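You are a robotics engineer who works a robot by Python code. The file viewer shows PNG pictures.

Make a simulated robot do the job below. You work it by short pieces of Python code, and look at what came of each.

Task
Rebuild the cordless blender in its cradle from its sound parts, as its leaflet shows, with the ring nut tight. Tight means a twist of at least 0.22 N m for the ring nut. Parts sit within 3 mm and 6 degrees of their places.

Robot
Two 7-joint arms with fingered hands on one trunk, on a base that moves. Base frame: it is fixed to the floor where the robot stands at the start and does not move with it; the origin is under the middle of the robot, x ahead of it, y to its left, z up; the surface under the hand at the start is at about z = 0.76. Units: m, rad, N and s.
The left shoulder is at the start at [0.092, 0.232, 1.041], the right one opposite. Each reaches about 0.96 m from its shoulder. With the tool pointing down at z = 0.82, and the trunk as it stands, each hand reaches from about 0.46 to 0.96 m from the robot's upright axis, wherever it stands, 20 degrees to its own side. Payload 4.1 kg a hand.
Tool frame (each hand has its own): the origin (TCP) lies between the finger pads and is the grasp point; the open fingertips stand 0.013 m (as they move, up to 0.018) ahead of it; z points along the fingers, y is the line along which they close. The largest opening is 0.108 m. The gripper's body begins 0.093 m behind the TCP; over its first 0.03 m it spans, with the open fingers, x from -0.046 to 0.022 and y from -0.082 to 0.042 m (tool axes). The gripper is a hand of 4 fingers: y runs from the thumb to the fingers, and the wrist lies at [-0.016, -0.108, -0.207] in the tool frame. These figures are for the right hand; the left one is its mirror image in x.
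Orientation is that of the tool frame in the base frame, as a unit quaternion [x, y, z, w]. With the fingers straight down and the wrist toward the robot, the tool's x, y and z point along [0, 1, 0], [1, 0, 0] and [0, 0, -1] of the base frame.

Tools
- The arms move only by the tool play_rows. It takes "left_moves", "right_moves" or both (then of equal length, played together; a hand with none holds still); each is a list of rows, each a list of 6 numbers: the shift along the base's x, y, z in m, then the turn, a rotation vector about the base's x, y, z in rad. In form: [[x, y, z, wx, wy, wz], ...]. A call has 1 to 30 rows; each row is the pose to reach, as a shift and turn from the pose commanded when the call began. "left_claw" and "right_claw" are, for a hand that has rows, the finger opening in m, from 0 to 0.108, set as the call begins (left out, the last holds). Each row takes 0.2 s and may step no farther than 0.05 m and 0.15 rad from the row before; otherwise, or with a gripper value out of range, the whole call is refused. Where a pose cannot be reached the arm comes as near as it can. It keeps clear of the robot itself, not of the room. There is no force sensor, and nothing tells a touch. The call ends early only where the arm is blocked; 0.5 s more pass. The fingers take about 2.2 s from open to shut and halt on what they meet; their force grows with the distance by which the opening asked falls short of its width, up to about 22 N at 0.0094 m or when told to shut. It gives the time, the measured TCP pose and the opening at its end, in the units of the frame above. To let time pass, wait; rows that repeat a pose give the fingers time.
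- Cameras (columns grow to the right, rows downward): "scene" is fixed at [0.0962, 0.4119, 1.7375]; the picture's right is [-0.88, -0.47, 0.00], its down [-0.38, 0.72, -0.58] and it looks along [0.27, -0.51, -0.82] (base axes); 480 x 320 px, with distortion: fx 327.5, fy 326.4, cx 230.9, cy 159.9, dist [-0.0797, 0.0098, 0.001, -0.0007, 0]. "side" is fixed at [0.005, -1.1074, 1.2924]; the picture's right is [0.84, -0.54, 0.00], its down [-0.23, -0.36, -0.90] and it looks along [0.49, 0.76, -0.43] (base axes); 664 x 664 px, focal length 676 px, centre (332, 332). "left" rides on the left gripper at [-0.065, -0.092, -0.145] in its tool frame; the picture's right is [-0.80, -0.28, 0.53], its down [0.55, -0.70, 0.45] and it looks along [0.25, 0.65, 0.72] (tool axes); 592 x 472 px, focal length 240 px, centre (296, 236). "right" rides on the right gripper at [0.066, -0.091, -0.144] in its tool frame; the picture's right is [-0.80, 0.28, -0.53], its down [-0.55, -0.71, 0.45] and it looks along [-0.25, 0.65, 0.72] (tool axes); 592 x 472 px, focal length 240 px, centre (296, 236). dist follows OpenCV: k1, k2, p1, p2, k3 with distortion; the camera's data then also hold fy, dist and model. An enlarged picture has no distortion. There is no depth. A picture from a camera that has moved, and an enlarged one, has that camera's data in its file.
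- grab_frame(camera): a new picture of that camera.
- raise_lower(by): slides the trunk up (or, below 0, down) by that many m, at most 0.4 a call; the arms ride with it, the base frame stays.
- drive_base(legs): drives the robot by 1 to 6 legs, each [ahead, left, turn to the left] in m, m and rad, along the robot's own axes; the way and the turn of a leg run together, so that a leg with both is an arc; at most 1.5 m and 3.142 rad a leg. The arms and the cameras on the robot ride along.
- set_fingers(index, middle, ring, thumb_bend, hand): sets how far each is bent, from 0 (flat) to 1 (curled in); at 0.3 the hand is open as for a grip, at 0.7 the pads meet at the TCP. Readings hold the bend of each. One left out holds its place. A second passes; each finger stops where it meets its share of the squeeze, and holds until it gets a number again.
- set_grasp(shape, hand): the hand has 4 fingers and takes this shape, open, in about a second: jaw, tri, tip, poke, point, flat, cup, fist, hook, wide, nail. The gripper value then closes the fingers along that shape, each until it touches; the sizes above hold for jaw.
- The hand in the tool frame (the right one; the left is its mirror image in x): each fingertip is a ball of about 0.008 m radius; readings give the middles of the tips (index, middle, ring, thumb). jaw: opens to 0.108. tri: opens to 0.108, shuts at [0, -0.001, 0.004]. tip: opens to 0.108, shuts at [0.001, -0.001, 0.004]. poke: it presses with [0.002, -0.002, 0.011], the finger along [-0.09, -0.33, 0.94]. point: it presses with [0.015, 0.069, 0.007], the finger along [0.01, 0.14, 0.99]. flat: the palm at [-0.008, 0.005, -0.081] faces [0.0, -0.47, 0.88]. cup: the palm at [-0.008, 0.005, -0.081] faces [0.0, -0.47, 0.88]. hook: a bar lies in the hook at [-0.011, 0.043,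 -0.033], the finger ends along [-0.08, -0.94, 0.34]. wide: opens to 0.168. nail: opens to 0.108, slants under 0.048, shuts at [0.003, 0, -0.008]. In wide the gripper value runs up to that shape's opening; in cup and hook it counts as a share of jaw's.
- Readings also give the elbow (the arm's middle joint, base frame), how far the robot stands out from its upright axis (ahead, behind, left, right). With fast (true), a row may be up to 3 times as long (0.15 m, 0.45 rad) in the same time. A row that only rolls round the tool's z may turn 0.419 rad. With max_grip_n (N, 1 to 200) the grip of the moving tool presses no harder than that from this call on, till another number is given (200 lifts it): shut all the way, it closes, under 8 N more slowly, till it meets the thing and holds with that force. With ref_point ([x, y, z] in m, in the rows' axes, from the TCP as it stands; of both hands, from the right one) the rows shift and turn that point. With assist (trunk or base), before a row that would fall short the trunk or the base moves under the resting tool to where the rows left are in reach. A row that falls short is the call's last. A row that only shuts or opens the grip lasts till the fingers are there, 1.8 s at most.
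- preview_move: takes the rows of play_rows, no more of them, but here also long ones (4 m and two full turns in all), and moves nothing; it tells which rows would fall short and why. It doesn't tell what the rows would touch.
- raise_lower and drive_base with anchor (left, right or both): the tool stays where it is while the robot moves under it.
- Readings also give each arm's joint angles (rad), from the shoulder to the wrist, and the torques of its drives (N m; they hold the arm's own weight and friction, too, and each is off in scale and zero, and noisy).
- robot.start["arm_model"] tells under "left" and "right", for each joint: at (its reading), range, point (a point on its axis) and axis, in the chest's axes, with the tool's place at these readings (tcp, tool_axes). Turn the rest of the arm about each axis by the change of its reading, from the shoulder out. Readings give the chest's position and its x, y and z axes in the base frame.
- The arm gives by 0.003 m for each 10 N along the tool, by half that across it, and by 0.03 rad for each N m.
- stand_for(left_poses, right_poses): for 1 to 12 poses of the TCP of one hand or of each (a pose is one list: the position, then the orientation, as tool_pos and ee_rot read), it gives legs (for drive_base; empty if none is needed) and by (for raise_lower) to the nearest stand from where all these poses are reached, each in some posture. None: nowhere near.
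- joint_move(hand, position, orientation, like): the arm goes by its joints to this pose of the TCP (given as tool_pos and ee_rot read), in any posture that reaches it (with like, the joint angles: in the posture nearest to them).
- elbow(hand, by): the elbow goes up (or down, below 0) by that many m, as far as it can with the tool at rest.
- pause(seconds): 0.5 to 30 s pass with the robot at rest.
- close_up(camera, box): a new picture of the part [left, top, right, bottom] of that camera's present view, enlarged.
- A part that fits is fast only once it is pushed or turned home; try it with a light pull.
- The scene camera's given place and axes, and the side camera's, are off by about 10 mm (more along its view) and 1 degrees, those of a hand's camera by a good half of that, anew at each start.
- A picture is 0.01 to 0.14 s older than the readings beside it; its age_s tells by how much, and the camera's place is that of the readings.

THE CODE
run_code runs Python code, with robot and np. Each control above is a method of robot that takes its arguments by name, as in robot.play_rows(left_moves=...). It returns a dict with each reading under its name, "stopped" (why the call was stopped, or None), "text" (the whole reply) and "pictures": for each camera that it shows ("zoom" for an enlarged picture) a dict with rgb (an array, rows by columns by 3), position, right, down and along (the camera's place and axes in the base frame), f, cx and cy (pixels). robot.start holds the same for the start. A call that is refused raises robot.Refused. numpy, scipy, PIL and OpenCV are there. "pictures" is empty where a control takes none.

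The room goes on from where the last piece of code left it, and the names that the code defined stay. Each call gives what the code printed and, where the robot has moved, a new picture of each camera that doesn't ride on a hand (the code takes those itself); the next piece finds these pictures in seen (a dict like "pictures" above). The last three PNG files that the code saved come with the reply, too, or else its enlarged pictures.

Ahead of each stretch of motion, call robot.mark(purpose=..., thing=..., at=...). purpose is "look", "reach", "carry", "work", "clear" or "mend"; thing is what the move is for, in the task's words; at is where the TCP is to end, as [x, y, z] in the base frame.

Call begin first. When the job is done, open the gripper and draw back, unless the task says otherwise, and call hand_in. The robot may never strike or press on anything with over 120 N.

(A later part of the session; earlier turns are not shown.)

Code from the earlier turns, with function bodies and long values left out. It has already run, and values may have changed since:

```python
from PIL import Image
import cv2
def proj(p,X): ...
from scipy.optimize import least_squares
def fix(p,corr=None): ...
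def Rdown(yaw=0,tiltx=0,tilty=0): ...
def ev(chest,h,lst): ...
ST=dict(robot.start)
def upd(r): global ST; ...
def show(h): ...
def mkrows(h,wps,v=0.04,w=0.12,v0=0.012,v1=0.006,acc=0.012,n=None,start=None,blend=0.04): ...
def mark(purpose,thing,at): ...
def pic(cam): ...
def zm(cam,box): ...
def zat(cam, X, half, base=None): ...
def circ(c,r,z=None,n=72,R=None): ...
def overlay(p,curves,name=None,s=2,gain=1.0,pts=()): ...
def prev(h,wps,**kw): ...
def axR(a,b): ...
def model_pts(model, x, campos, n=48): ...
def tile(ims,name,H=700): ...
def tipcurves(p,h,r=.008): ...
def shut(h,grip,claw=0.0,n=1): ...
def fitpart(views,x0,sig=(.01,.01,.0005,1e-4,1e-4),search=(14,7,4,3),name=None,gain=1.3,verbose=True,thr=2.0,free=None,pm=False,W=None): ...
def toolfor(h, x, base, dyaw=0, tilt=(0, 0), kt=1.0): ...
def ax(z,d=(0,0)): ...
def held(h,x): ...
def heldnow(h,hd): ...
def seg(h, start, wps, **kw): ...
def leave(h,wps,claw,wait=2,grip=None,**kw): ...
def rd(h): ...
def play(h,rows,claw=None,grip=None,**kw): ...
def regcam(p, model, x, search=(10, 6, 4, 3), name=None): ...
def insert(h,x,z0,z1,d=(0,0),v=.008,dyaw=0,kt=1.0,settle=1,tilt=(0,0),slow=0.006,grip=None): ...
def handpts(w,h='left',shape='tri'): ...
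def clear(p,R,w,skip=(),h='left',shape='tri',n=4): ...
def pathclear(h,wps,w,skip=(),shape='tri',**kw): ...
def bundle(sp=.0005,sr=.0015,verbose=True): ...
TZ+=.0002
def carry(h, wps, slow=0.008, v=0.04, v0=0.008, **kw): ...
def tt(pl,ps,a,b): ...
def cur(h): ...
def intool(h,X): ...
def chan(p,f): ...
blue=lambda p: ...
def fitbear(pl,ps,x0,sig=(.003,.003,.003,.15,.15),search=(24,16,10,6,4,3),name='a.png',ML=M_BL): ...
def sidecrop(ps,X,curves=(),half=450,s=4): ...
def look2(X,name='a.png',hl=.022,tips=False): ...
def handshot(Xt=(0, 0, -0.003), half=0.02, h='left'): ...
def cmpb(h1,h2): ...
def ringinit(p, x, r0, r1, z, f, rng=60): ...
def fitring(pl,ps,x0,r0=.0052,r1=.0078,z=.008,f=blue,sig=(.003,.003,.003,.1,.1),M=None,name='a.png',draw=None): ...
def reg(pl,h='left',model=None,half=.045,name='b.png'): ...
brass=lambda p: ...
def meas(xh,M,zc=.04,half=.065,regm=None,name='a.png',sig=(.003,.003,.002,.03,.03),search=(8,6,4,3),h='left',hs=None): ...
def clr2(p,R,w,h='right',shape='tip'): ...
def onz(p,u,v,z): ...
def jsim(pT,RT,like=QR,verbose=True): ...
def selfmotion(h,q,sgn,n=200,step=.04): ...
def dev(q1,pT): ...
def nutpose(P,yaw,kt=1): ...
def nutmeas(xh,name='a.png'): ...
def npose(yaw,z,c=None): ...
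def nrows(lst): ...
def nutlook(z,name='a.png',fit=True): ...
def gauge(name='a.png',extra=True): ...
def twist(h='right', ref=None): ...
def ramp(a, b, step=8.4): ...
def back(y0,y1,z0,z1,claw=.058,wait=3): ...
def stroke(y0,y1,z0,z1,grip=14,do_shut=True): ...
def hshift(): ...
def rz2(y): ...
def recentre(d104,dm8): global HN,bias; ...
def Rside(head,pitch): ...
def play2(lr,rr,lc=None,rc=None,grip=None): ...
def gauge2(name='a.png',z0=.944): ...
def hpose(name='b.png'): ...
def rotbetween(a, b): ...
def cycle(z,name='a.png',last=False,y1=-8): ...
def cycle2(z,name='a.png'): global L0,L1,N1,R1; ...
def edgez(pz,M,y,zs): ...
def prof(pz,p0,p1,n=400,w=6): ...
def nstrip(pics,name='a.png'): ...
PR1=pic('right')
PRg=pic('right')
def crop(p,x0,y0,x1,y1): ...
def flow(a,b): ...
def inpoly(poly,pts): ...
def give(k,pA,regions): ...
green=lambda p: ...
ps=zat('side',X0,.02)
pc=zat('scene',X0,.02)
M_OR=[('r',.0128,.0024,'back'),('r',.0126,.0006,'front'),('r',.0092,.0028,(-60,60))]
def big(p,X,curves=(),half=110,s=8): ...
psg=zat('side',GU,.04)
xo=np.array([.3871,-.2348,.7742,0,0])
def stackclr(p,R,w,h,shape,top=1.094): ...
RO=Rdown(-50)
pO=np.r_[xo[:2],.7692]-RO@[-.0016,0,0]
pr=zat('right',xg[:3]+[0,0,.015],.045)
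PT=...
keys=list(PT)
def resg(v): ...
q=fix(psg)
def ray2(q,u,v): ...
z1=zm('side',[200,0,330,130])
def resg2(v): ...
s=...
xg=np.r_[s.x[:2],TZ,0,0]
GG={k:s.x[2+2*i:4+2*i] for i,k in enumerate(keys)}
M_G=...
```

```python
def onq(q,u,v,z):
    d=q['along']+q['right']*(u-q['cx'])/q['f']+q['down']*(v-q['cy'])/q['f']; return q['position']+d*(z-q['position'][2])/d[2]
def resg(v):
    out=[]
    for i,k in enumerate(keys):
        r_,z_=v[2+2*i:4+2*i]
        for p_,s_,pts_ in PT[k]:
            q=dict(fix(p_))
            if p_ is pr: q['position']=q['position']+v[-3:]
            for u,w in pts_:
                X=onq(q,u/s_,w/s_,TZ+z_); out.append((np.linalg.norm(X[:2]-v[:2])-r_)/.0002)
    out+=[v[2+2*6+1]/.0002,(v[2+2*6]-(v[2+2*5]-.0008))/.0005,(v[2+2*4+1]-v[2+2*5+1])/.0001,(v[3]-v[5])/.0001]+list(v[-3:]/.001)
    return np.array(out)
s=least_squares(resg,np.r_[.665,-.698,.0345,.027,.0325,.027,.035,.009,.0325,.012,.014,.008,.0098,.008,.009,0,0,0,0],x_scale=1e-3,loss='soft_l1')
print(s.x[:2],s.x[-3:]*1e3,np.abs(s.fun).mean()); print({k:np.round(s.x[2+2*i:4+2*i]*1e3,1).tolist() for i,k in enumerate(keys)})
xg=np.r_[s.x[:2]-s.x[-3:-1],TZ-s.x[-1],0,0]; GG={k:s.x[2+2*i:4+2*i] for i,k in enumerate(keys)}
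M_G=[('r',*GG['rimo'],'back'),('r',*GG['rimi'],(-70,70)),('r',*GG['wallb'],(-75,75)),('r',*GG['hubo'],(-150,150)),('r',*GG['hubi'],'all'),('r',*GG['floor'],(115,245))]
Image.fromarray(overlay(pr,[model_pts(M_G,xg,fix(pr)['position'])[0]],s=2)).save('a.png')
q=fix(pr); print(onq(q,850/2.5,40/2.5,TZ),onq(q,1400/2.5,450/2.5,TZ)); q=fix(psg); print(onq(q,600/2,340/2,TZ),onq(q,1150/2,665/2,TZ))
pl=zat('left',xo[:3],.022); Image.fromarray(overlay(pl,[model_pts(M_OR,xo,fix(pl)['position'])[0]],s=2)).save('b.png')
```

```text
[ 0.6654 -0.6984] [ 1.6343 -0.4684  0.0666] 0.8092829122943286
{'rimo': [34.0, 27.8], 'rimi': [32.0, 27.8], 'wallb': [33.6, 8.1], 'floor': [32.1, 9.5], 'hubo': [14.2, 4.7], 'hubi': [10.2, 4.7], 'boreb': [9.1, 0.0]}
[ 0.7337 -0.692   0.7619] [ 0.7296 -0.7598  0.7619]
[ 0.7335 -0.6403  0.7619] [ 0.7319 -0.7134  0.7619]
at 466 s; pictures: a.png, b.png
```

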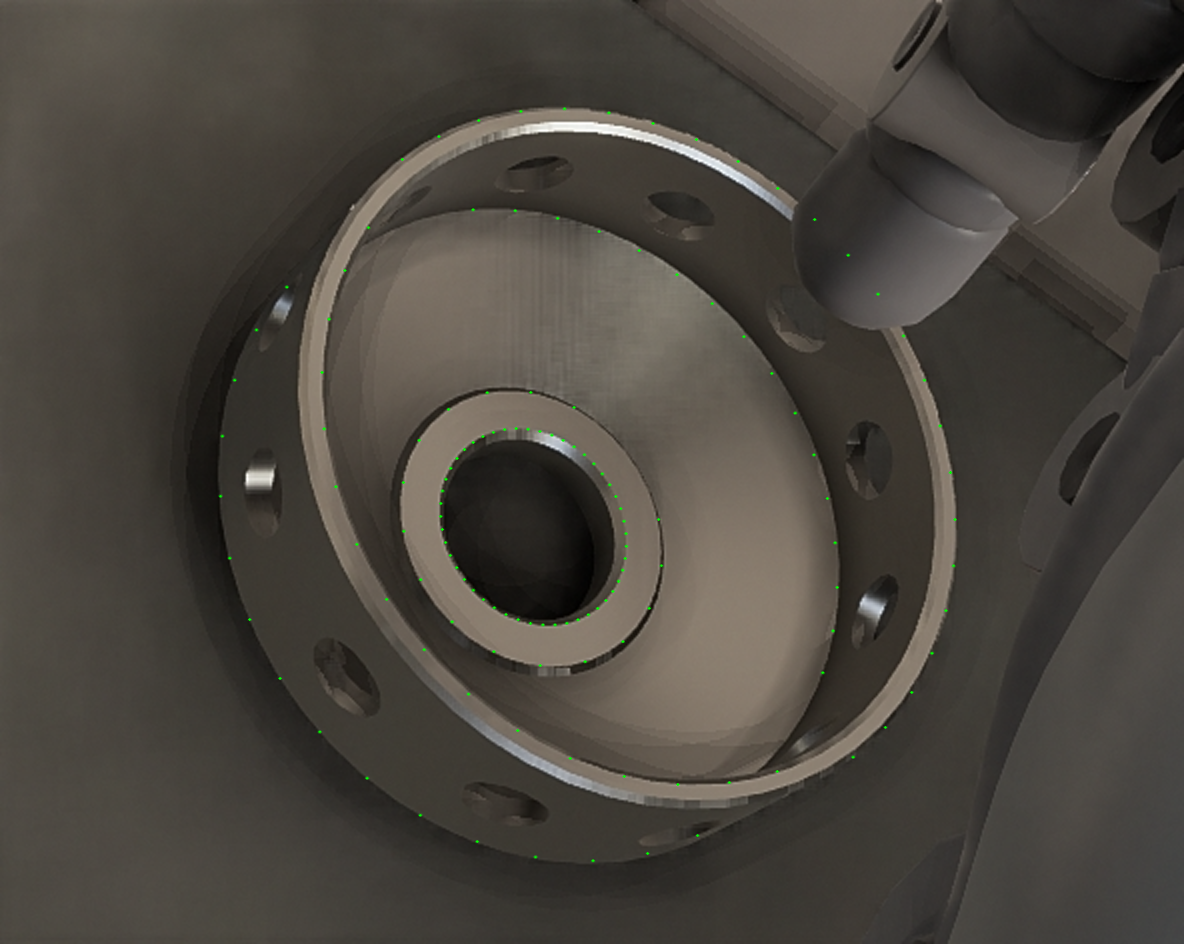

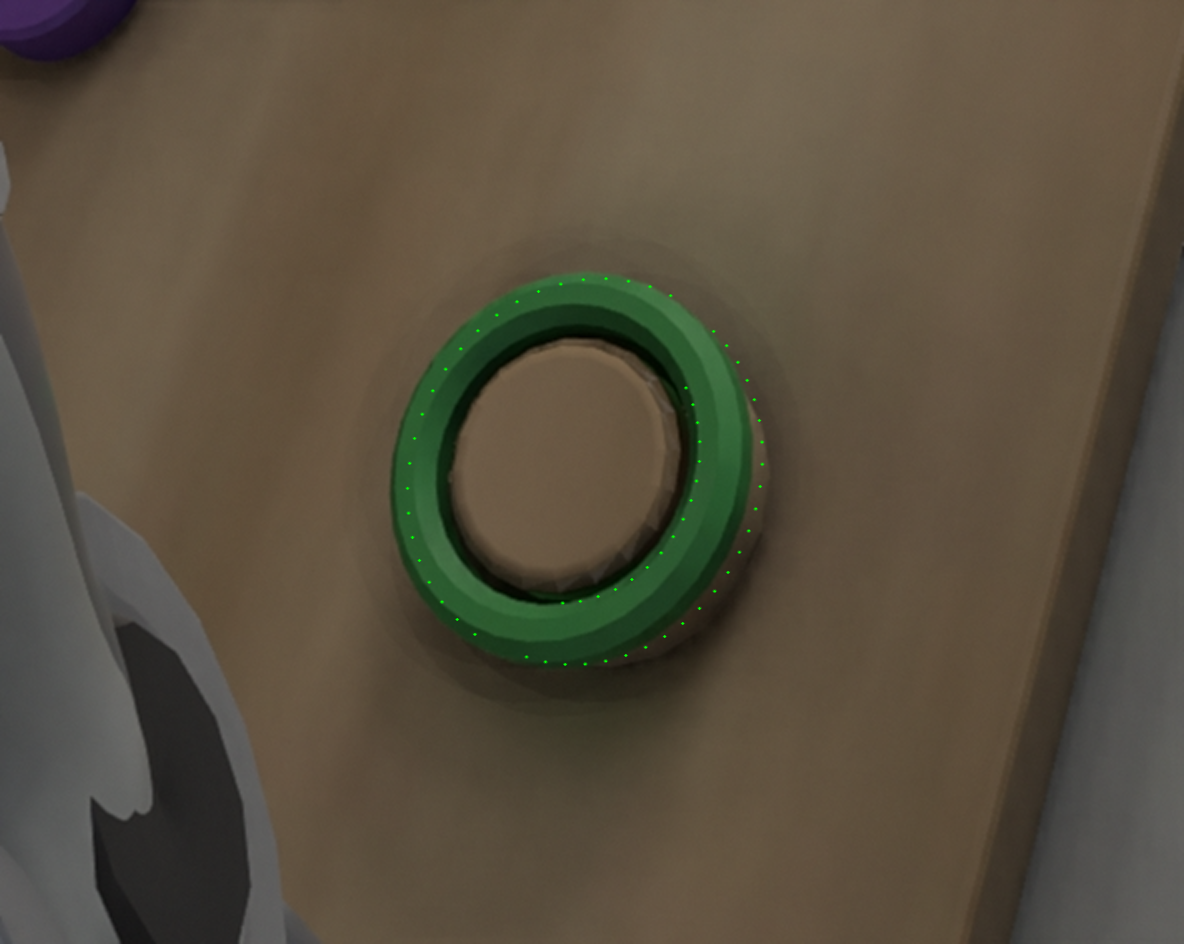

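```python
if '_mp0' not in globals(): _mp0=model_pts
def model_pts(model,x,campos,n=48):
    P=[];T=[]
    for it in model:
        if it[0]!='t': a,b=_mp0([it],x,campos,n)
        else:
            _,R_,z_,r_,sg,arc=it; c=x[:3]; A=axR(x[3],x[4]); loc=A.T@(campos-c); az=np.arctan2(loc[1],loc[0])
            an=az+(np.linspace(0,2*np.pi,n,endpoint=False) if arc=='all' else np.radians(np.linspace(arc[0],arc[1],n//3)))
            e=np.stack([np.cos(an),np.sin(an),0*an],1); t=np.stack([-np.sin(an),np.cos(an),0*an],1); cc=R_*e+[0,0,z_]
            nn=np.cross(t,loc-cc); nn/=np.linalg.norm(nn,axis=1)[:,None]; nn*=np.sign((nn*e).sum(1))[:,None]
            a=(cc+sg*r_*nn)@A.T+c; b=t@A.T
        P.append(a);T.append(b)
    return np.vstack(P),np.vstack(T)
best=[]
for R_ in (.0108,.011,.0112):
    for r_ in (.0018,.002,.0022):
        M=[('t',R_,0,r_,1,'all'),('t',R_,0,r_,-1,(-70,70))]
        import io,contextlib
        f_=io.StringIO()
        with contextlib.redirect_stdout(f_): y=fitpart([(green(pl),M)],np.r_[.3878,-.2348,.7764,0,0],sig=(.002,.002,.0003,1e-4,1e-4),search=(10,6,4,3))
        print(R_,r_,f_.getvalue().strip())
M_O=[('t',.011,0,.002,1,'all'),('t',.011,0,.002,-1,(-70,70))]
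y=fitpart([(green(ps),M_O[:1]),(green(pc),M_O[:1])],np.r_[xo[:2],.7764,0,0],sig=(.002,.002,.002,1e-4,1e-4),search=(6,4,3)) if ps['rgb'].shape and False else None
```

```text
0.0108 0.0018 fit [ 0.3873 -0.2349  0.7765] tilt deg [-0.  0.] med px [('left', 2.08, 64)]
0.0108 0.002 fit [ 0.3874 -0.2346  0.7765] tilt deg [-0.  0.] med px [('left', 1.14, 64)]
0.0108 0.0022 fit [ 0.3877 -0.2346  0.7765] tilt deg [-0.  0.] med px [('left', 1.14, 64)]
0.011 0.0018 fit [ 0.3875 -0.2348  0.7765] tilt deg [-0.  0.] med px [('left', 1.81, 64)]
0.011 0.002 fit [ 0.3876 -0.2346  0.7765] tilt deg [-0.  0.] med px [('left', 0.78, 64)]
0.011 0.0022 fit [ 0.3878 -0.2346  0.7763] tilt deg [0. 0.] med px [('left', 0.58, 64)]
0.0112 0.0018 fit [ 0.388  -0.2348  0.7765] tilt deg [-0.  0.] med px [('left', 0.85, 64)]
0.0112 0.002 fit [ 0.3879 -0.2347  0.7764] tilt deg [ 0. -0.] med px [('left', 0.31, 64)]
0.0112 0.0022 fit [ 0.3876 -0.2347  0.7763] tilt deg [ 0. -0.] med px [('left', 1.36, 64)]
at 466 s; pictures: none, as the robot has not moved
```

```python
M_O=[('t',.0112,0,.002,1,'all'),('t',.0112,0,.002,-1,(-70,70))]
xo=np.r_[.3877,-.2347,.7764,0,0]
pO=np.r_[xo[:2],.7695]-RO@[-.0016,-.0005,0]
RG=Rdown(0); pG=np.r_[xg[:2],.784]-RG@[-.002,0,0]
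lr=mkrows('left',[(pO+[0,0,.0135],RO)],n=10,v0=.002,v1=.002,v=.01); rr=mkrows('right',[(pG+[-.004,0,.036],RG),(pG+[0,0,.021],RG)],n=10,v0=.003,v1=.003,v=.012)
mark('reach','O-ring',pO)
r=play2(lr,rr,.038,.079); show('left'); show('right'); print(r['right_fingertips'])
pl=zat('left',xo[:3],.022); yo=fitpart([(green(pl),M_O)],xo,sig=(.002,.002,.0002,1e-4,1e-4),search=(10,6,4,3)); print(intool('left',yo))
pr=zat('right',xg[:3]+[0,0,.015],.05); yg=fitpart([(pr,M_G)],xg,sig=(.002,.002,.0004,1e-4,1e-4),search=(10,6,4,3)); print(intool('right',yg))
ps=zat('side',xg[:3]+[0,0,.03],.06)
tile([overlay(pl,[model_pts(M_O,yo,fix(pl)['position'])[0]],s=1.5),overlay(pr,[model_pts(M_G,yg,fix(pr)['position'])[0]],s=1.5),ps['rgb'],zat('scene',xo[:3],.03)['rgb']],'a.png')
```

```text
left read-cmd mm [-0.9  0.2  2.2] mrad [-0.5  6.9 -1.6] w 0.0373 [-0.0005, 0.0254, -0.0069] [0.0018, -0.0275, -0.0091]
  right read-cmd mm [-0.2 -0.2  0.8] mrad [ 2.8  0.  -1.4] w 0.0792 [0.0095, 0.0471, 0.0044] [-0.0045, -0.0468, 0.0032]
left t 469.4 [ 0.3892 -0.2341  0.783 ] ypr [-50.   0.   0.] w 0.0373 nail q [ 1.08  0.82 -1.37  2.09  0.74 -0.93  0.8 ] elb [0.217, 0.1839, 1.0249]
right t 469.4 [ 0.6637 -0.696   0.805 ] ypr [ 0. -0. -0.] w 0.0792 tri q [ 1.29  0.96 -1.58  1.04  1.44 -0.6   0.52] elb [0.2183, -0.7199, 1.1086]
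[[0.0095, 0.0471, 0.0044], [-0.01, 0.047, 0.0036], [-0.0277, -0.0079, -0.0603], [-0.0045, -0.0468, 0.0032]]
fit [ 0.3887 -0.2348  0.7765] tilt deg [-0.  0.] med px [('left', 0.56, 60)]
[-0.5  0.5  7.6 -0.9  0.2  6.5]
fit [ 0.6647 -0.6991  0.7621] tilt deg [0. 0.] med px [('right', 0.62, 124)]
[-3.1  1.2 43.7 -3.2  1.  42.9]
at 469 s; pictures: scene, side, a.png
```

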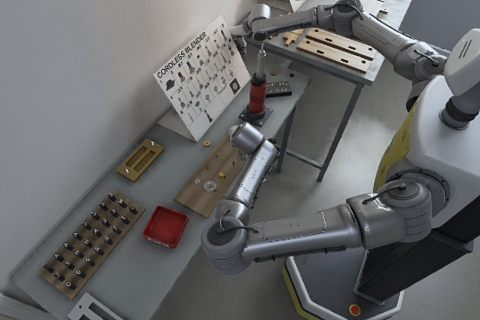

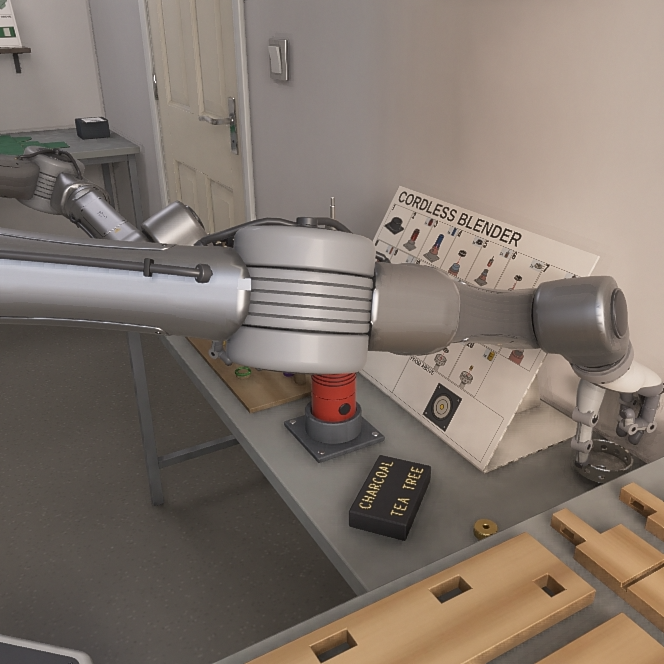

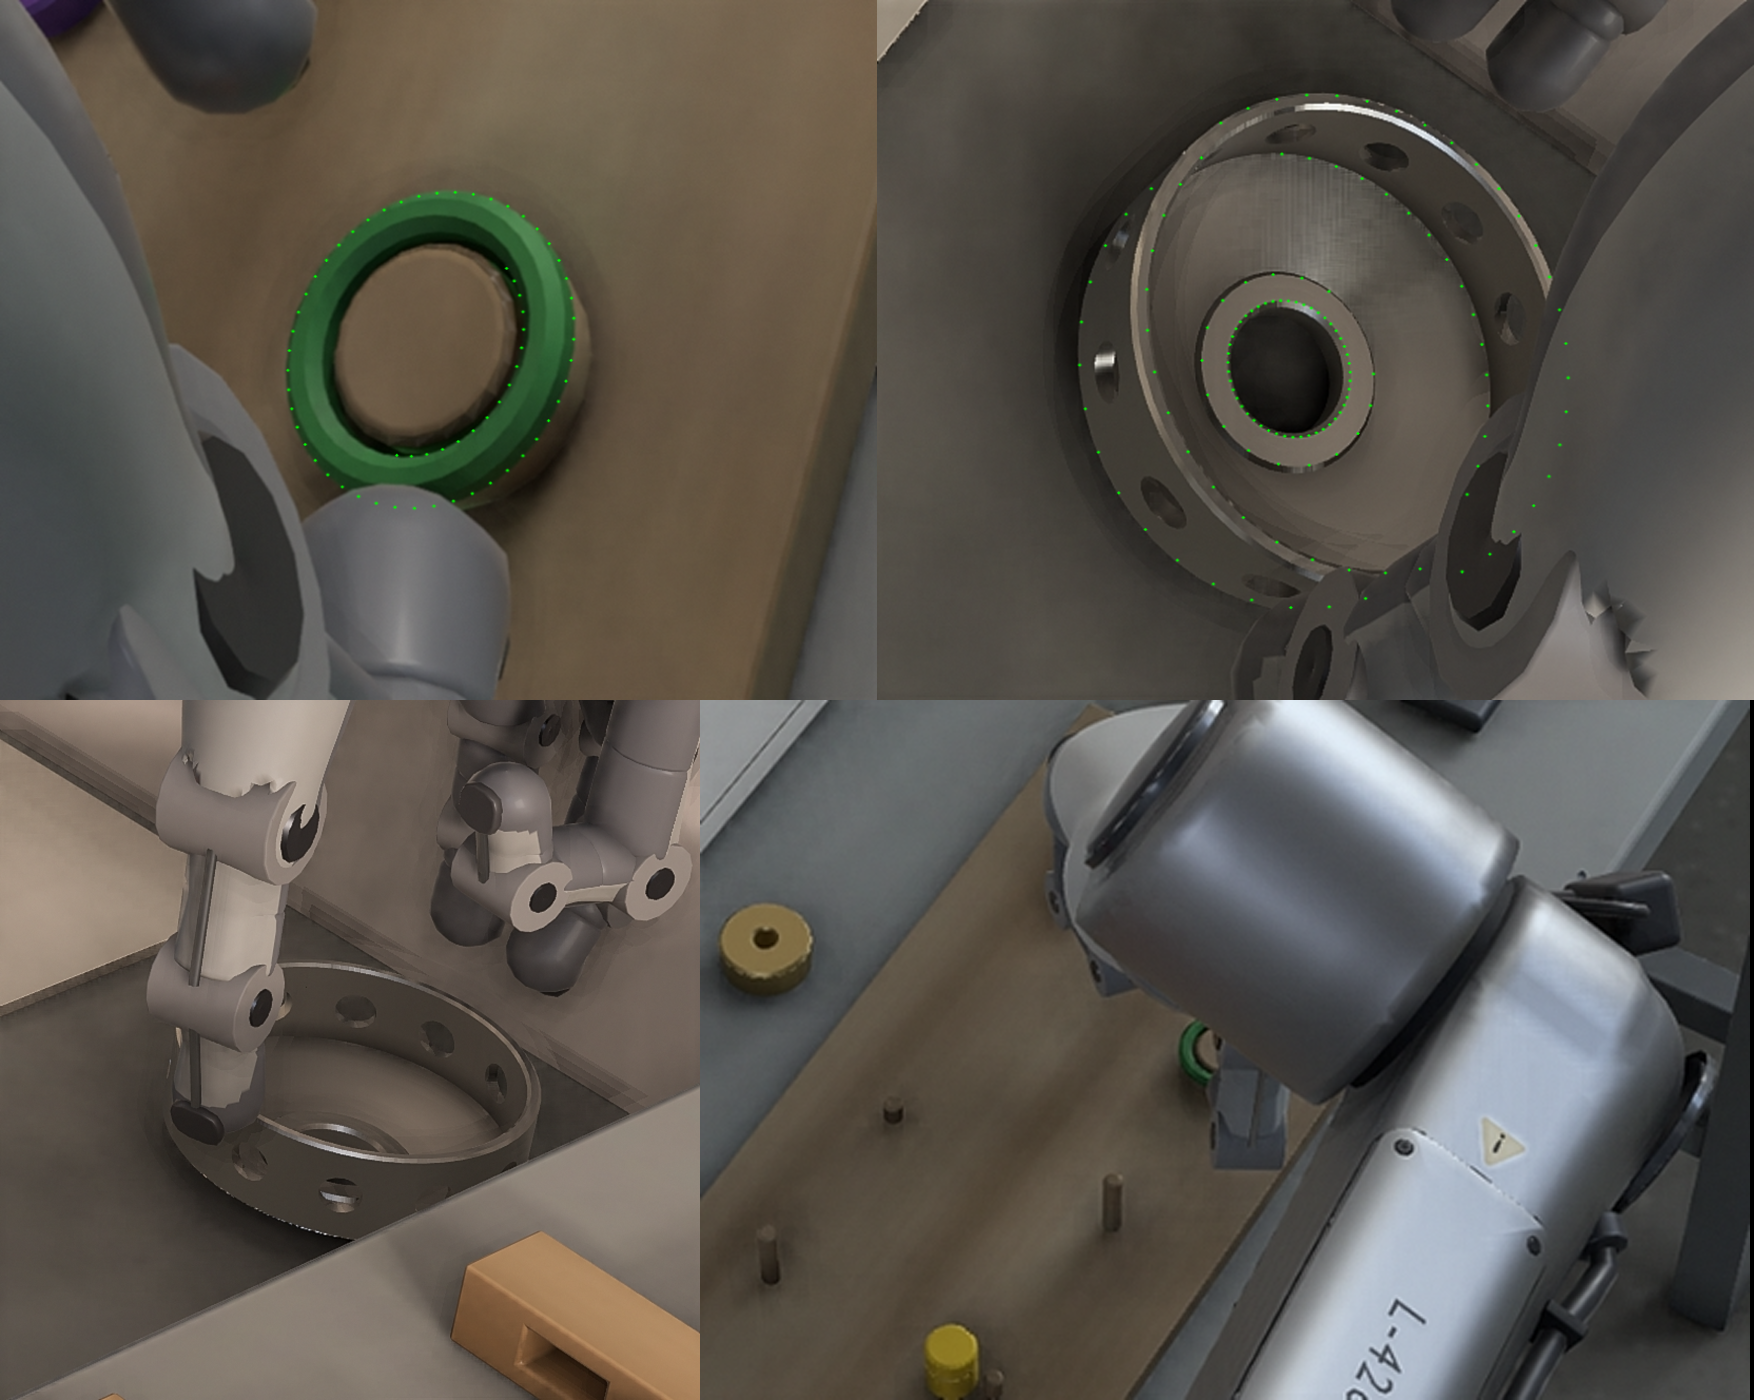

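```python
pl_,Rl_=cur('left'); pr_,Rr_=cur('right')
tl=pl_+Rl_@[0,.0007,0]; tl[2]=.7696
tr=pr_+Rr_@[-.0009,.0011,.0208]
lr=mkrows('left',[(tl,Rl_)],n=7,v0=.002,v1=.001,v=.003); rr=mkrows('right',[(tr,Rr_)],n=7,v0=.003,v1=.002,v=.005)
mark('reach','O-ring',tl)
r=play2(lr,rr)
pl=zat('left',xo[:3],.022); yo=fitpart([(green(pl),M_O)],xo,sig=(.002,.002,.0002,1e-4,1e-4),search=(10,6,4,3)); print(intool('left',yo))
ps0=zat('side',xo[:3],.02)
pr=zat('right',xg[:3]+[0,0,.015],.05); yg=fitpart([(pr,M_G)],yg,sig=(.002,.002,.0004,1e-4,1e-4),search=(10,6,4,3)); print(intool('right',yg))
ps=zat('side',xg[:3]+[0,0,.02],.06)
tile([overlay(pl,[model_pts(M_O,yo,fix(pl)['position'])[0]],s=1.5),sidecrop(ps0,xo[:3],half=450,s=4),overlay(pr,[model_pts(M_G,yg,fix(pr)['position'])[0]],s=1.5),ps['rgb']],'a.png')
```

```text
left read-cmd mm [-0.9 -0.2 -0.4] mrad [-0.5  6.9 -1.6] w 0.0376 [-0.0009, 0.0259, -0.0085] [0.0018, -0.0275, -0.0091]
  right read-cmd mm [-0.1 -0.3 -0.7] mrad [ 2.8  0.  -1.4] w 0.0792 [0.0095, 0.0471, 0.0044] [-0.0045, -0.0468, 0.0032]
fit [ 0.3862 -0.235   0.7763] tilt deg [ 0. -0.] med px [('left', 0.95, 57)]
[-2.4 -2.  -8.2 -3.  -1.9 -6.7]
fit [ 0.6632 -0.6982  0.7622] tilt deg [-0.  0.] med px [('right', 1.09, 114)]
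[-1.1 -1.5 21.3 -1.4 -1.7 22. ]
at 471 s; pictures: scene, side, a.png
```

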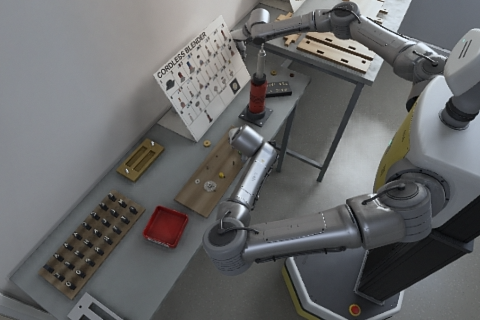

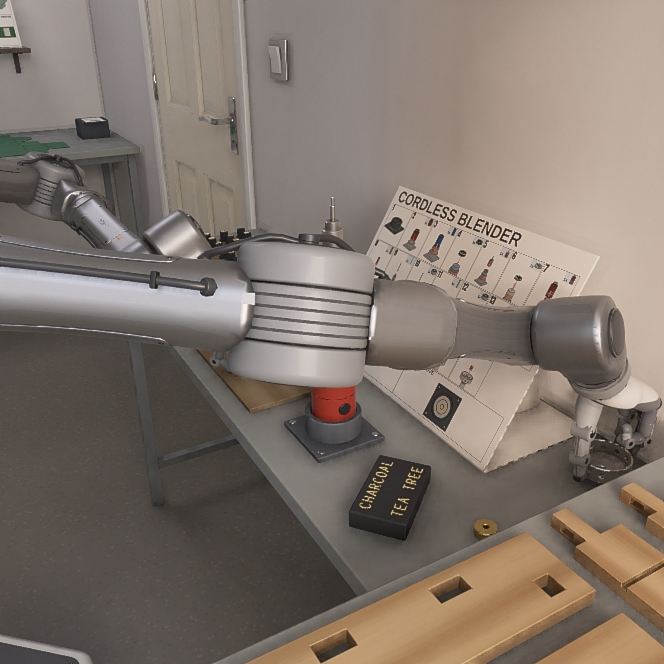

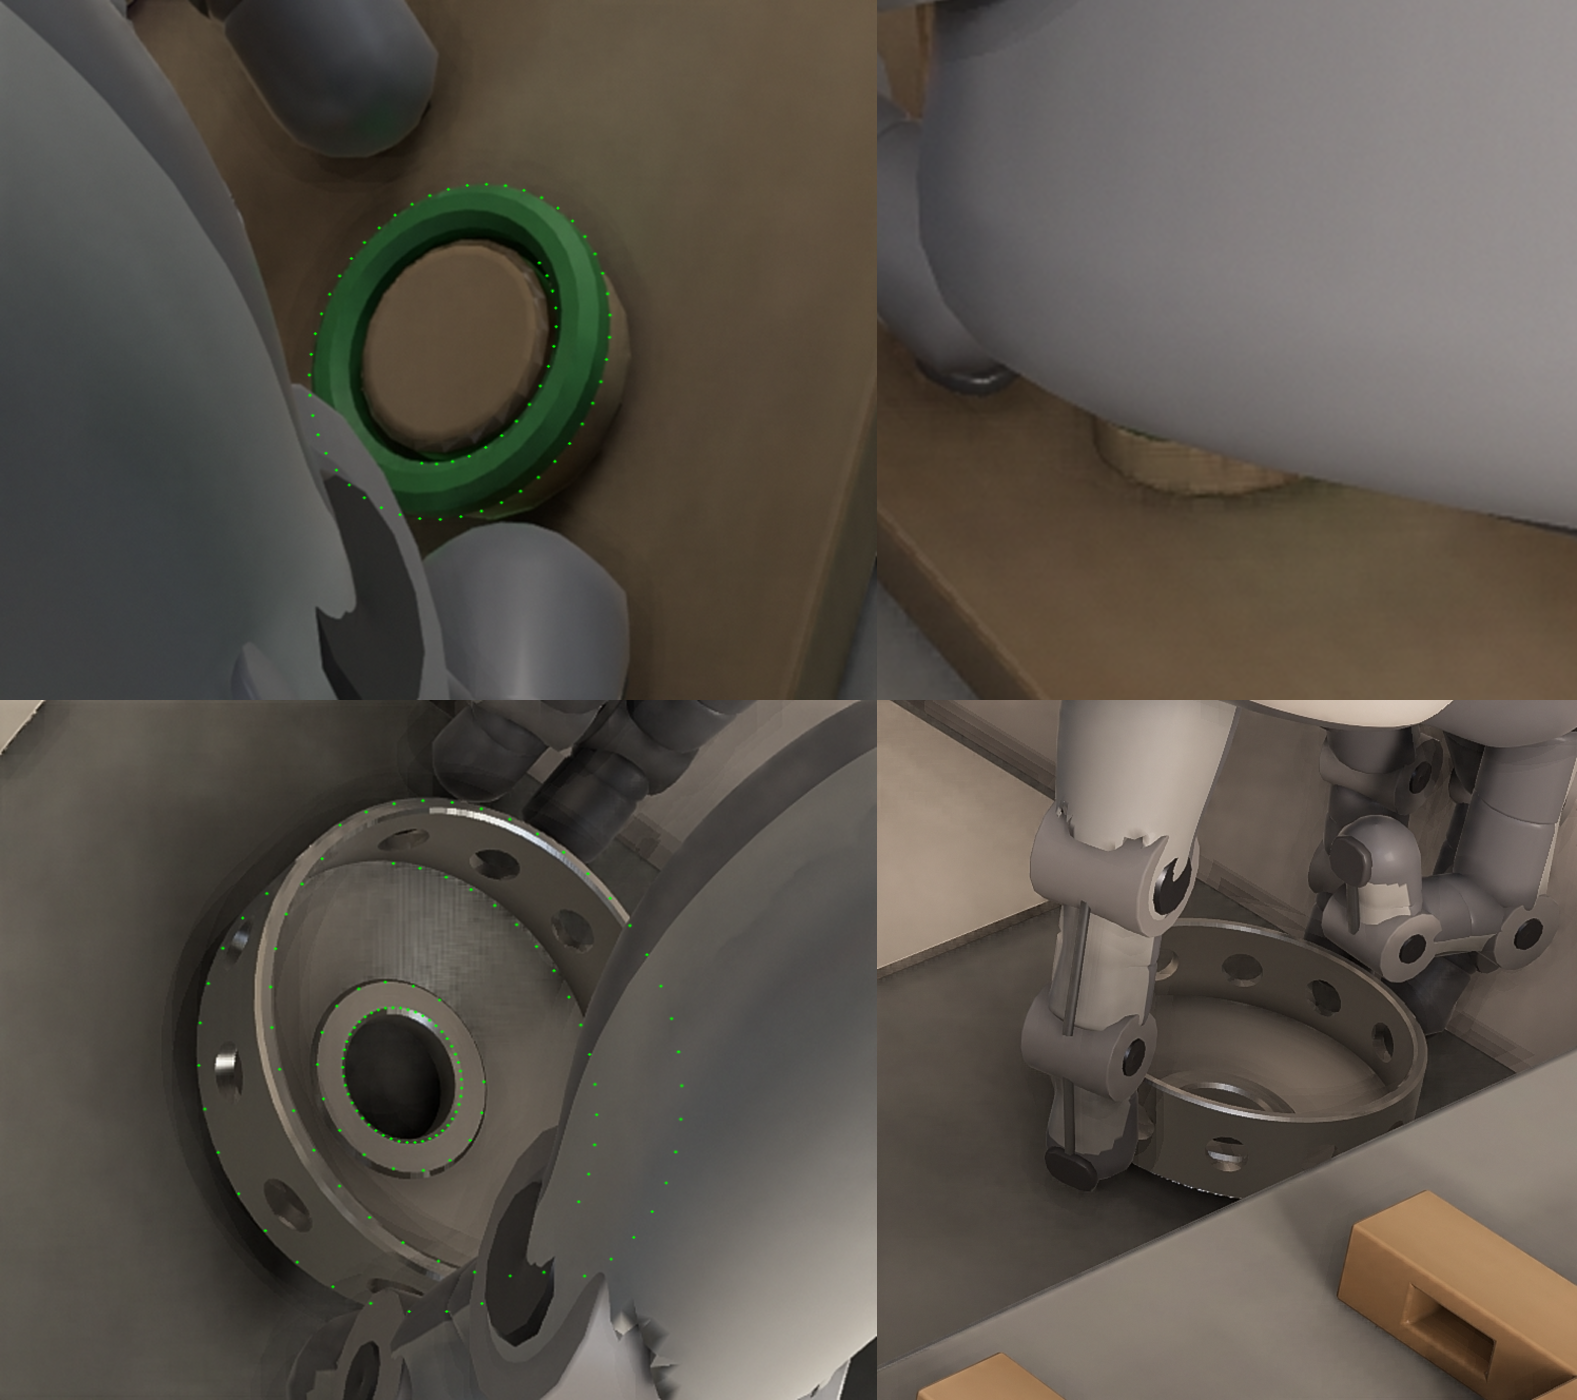

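```python
r=shut('left',5); plA=zm('left',[250,235,375,335])
mark('reach','guard',cur('right')[0]); r=shut('right',10)
mark('carry','O-ring',[.4285,-.4397,1.055])
lr=[[0,0,z_,0,0,0] for z_ in (.002,.005,.009,.014,.019,.022)]
r=play2(lr,lr); print(r['left_fingertips'],r['right_fingertips'])
pl=zat('left',xo[:3]+[0,0,.022],.022); plB=zm('left',[250,235,375,335])
yo=fitpart([(green(pl),M_O)],xo+[0,0,.022,0,0],sig=(.002,.002,.002,.2,.2),search=(14,10,6,4,3)); print(intool('left',yo))
pr=zat('right',xg[:3]+[0,0,.037],.05); yg2=fitpart([(pr,M_G)],yg+[0,0,.022,0,0],sig=(.002,.002,.002,.1,.1),search=(12,8,6,4,3)); print(intool('right',yg2))
ps0=zat('side',xo[:3]+[0,0,.02],.03); ps=zat('side',xg[:3]+[0,0,.03],.06)
tile([overlay(pl,[model_pts(M_O,yo,fix(pl)['position'])[0]],s=1.5),ps0['rgb'],overlay(pr,[model_pts(M_G,yg2,fix(pr)['position'])[0]],s=1.5),overlay(ps,[model_pts(M_G[:3],yg2,fix(ps)['position'])[0]],s=1.5)],'a.png')
tile([plA['rgb'],plB['rgb']],'b.png')
```

```text
read-cmd mm [-1.   0.2 -0.6] mrad [-2.4  6.3 -1.6]
left t 472.7 [ 0.3897 -0.2346  0.7696] ypr [-50.   0.   0.] w 0.0226 nail q [ 1.05  0.8  -1.38  2.07  0.71 -0.92  0.8 ] elb [0.2145, 0.1782, 1.0104]
[[-0.0017, 0.0168, -0.0081], [0.0102, -0.0042, -0.0579], [0.0268, -0.0068, -0.065], [-0.0002, -0.0203, -0.0087]] [0.71, 0.96, 0.98, 0.3]
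  read-cmd mm [-0.1 -0.5 -0.5] mrad [ 2.8  0.  -1.4]
right t 474.4 [ 0.6648 -0.6969  0.7842] ypr [ 0. -0. -0.] w 0.0605 tri q [ 1.26  0.93 -1.57  1.    1.44 -0.58  0.51] elb [0.2237, -0.7124, 1.0953]
[[0.0091, 0.0361, 0.0041], [-0.0097, 0.0376, 0.0037], [-0.0267, -0.0066, -0.0661], [-0.0041, -0.0397, 0.0029]] [0.48, 0.48, 0.99, 0.47]
  left read-cmd mm [-0.6  0.4  1.4] mrad [-0.5  6.9 -1.6] w 0.0033 [-0.0024, 0.0086, -0.0072] [-0.0023, -0.0112, -0.0094]
  right read-cmd mm [0.6 0.6 0.5] mrad [ 2.8  0.  -1.4] w 0.0603 [0.0091, 0.0361, 0.0041] [-0.0041, -0.0397, 0.0029]
[[-0.0024, 0.0086, -0.0072], [0.0095, -0.004, -0.0516], [0.0276, -0.0073, -0.0596], [-0.0023, -0.0112, -0.0094]] [[0.0091, 0.0361, 0.0041], [-0.0091, 0.0385, 0.0053], [-0.0256, -0.0037, -0.0709], [-0.0041, -0.0397, 0.0029]]
fit [ 0.3878 -0.235   0.7984] tilt deg [1.54 2.11] med px [('left', 0.49, 13)]
[-1.7 -0.7 -6.5 -1.7 -0.9 -6.8]
fit [ 0.6638 -0.6975  0.7841] tilt deg [-0.07 -1.29] med px [('right', 0.4, 113)]
[-1.2 -1.6 22.6 -0.6 -1.1 22.1]
at 476 s; pictures: scene, side, a.png, b.png
```

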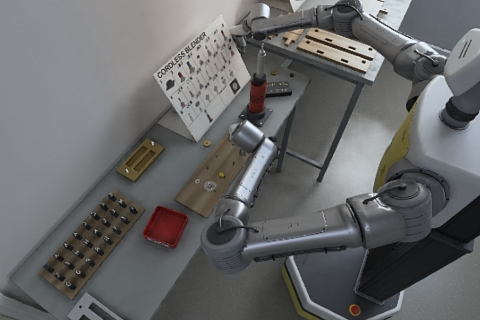

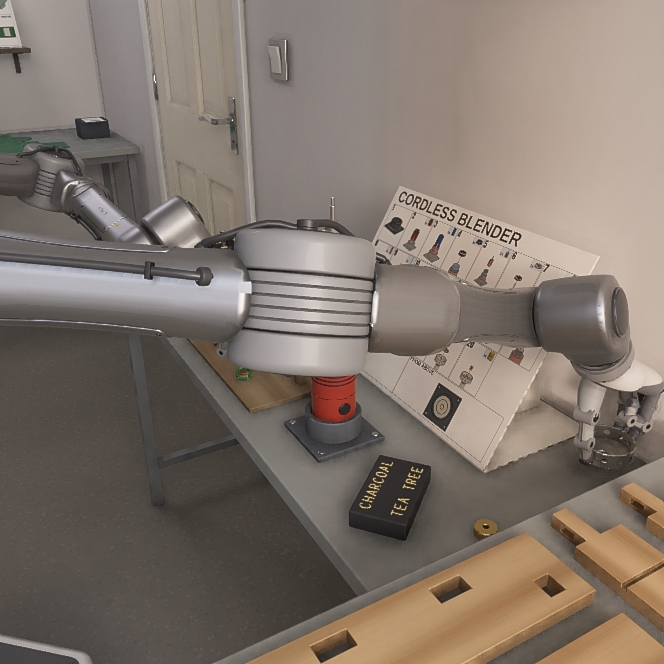

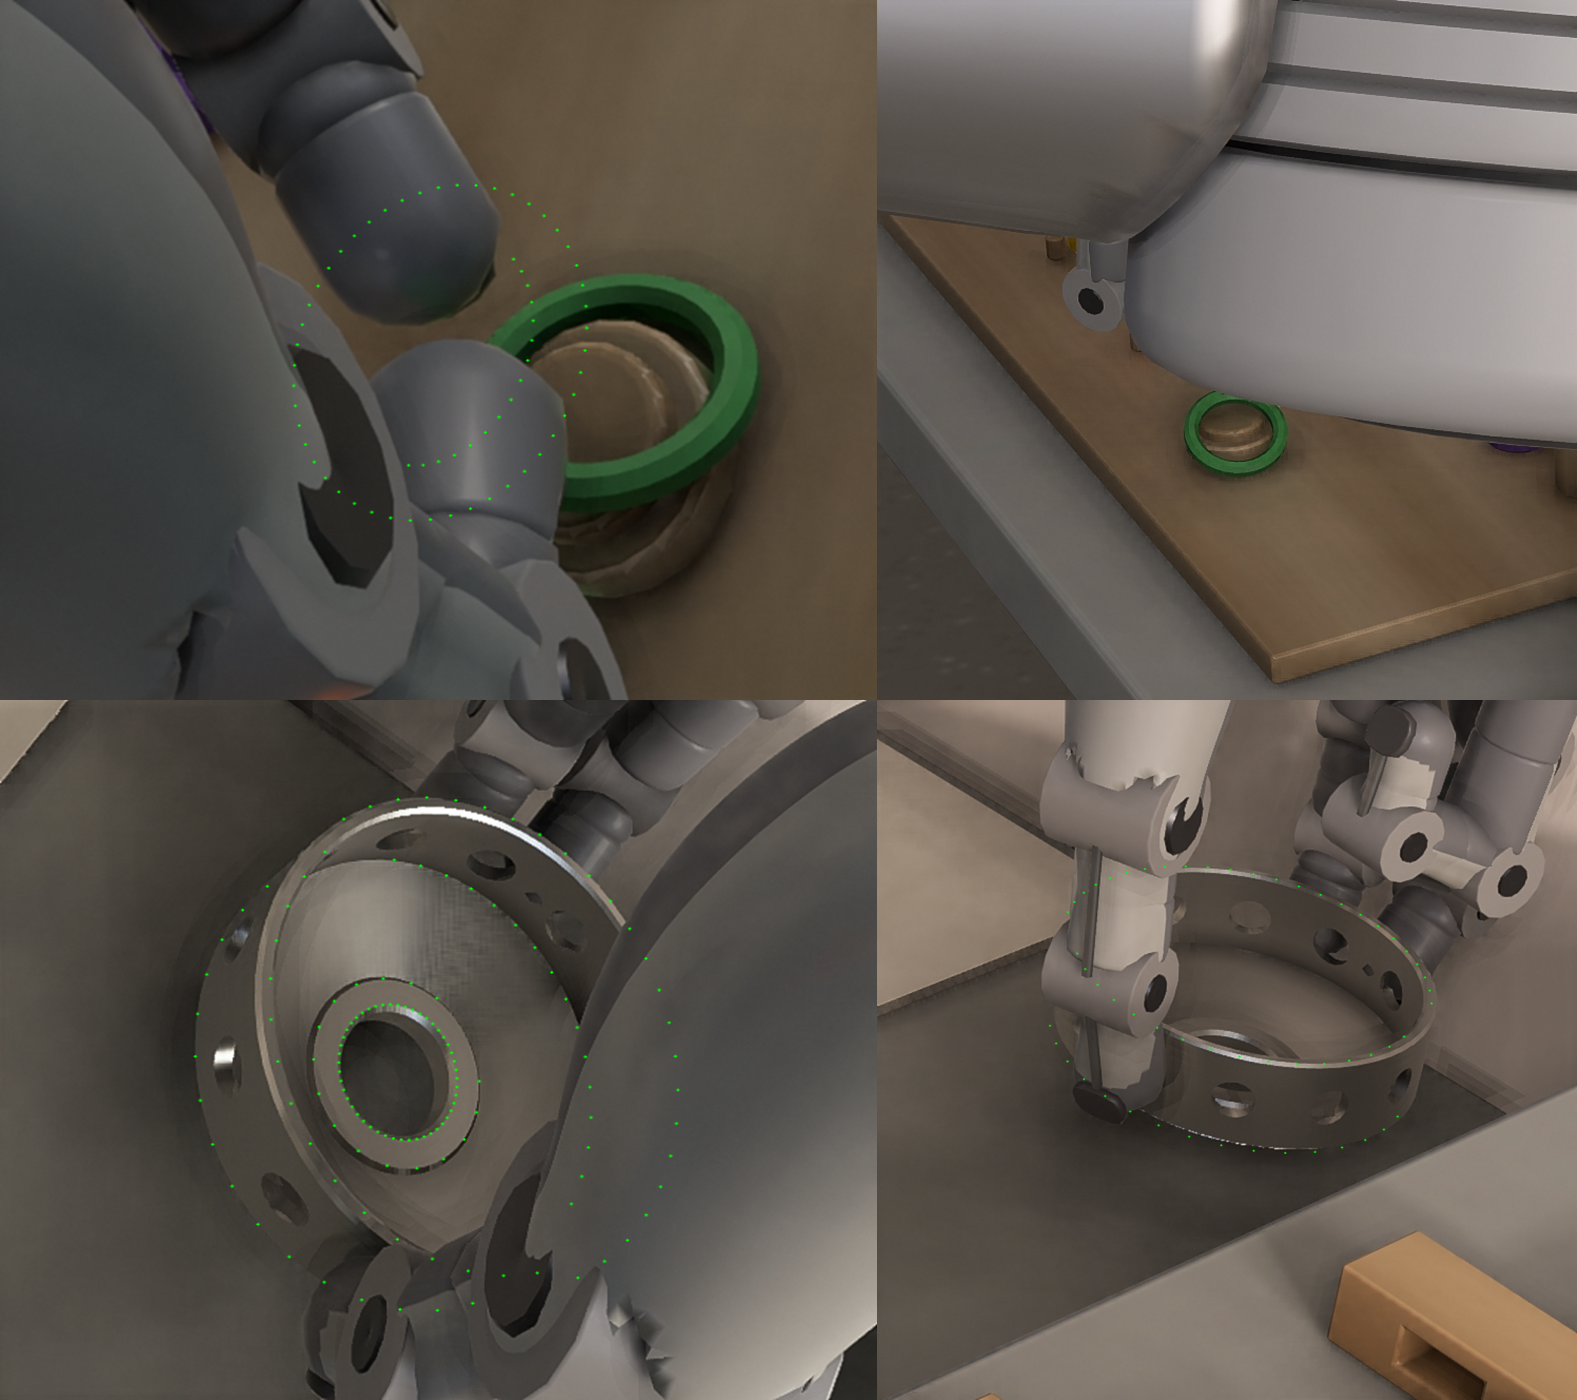

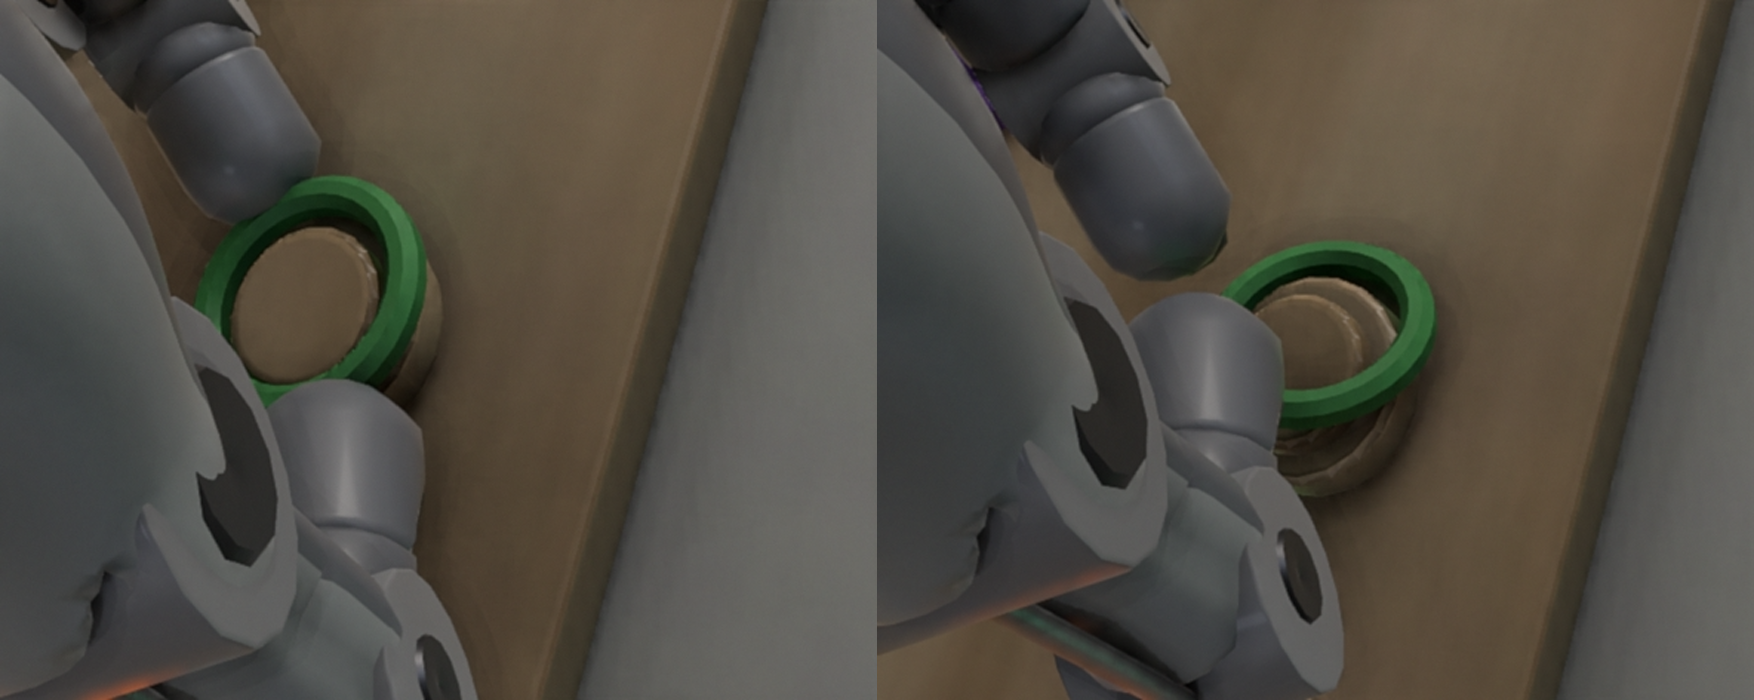

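```python
pl=zat('left',xo[:3],.022); ps=zat('side',xo[:3],.02); pc=zat('scene',xo[:3],.02)
tile([pl['rgb'],sidecrop(ps,xo[:3],half=450,s=6),sidecrop(pc,xo[:3],half=450,s=5)],'a.png')
def gmask(p): 
    a=p['rgb'].astype(float); return (a[...,1]-(a[...,0]+a[...,2])/2)>14
def ringpose(views,x0,R_=.0112,r_=.002,ntry=40,sp=(.005,.005,.003,.5,.5)):
    # centre line of the torus onto the ridge of the green mask (pixels -> nearest point of the curve)
    D=[]
    for p in views:
        m=gmask(p).astype(np.uint8); dt=cv2.distanceTransform(m,cv2.DIST_L2,5); q=fix(p); w=q['f']*r_/((x0[:3]-q['position'])@q['along'])
        v,u=np.nonzero((dt>=cv2.dilate(dt,np.ones((3,3)))-.35)&(dt>.7*w)); k=np.linspace(0,len(u)-1,min(len(u),120)).astype(int) if len(u) else []
        if len(k): D.append((q,np.c_[u[k],v[k]]+.5,w))
    def res(x):
        P=circ(x[:3],R_,n=360,R=axR(x[3],x[4])); return np.concatenate([np.linalg.norm(U[:,None]-proj(q,P)[None],axis=2).min(1)/w for q,U,w in D])
    rng=np.random.default_rng(0); out=[]
    for i in range(ntry):
        s=least_squares(res,x0+(rng.normal(size=5)*sp if i else 0),x_scale=[1e-3]*3+[.1]*2,loss='soft_l1',f_scale=.1,diff_step=1e-4); out.append((s.cost,s.x))
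    out.sort(key=lambda a:a[0]); print([round(o[0],3) for o in out[:6]],[len(d[1]) for d in D]); return out[0][1]
y=ringpose([pl,ps],xo,ntry=15); print(y[:3],np.degrees(y[3:]),axR(y[3],y[4])[:,2])
y=fitpart([(green(pl),M_O),(green(ps),M_O)],y,sig=(.002,.002,.002,.2,.2),search=(6,4,3)); yo=y; print(axR(y[3],y[4])[:,2])
tile([overlay(pl,[model_pts(M_O,y,fix(pl)['position'])[0]],s=1.5),sidecrop(ps,xo[:3],[model_pts(M_O,y,fix(ps)['position'])[0]],half=450,s=6)],'b.png')
```

```text
[np.float64(0.384), np.float64(0.384), np.float64(0.384), np.float64(0.384), np.float64(0.384), np.float64(0.384)] [120, 120]
[ 0.3863 -0.2397  0.7754] [ -5.3479 -27.3036] [-0.0897 -0.458   0.8844]
fit [ 0.3864 -0.2395  0.7752] tilt deg [ -4.38 -27.75] med px [('left', 0.29, 47), ('side', 0.68, 59)]
[-0.0734 -0.4652  0.8822]
at 476 s; pictures: a.png, b.png
```

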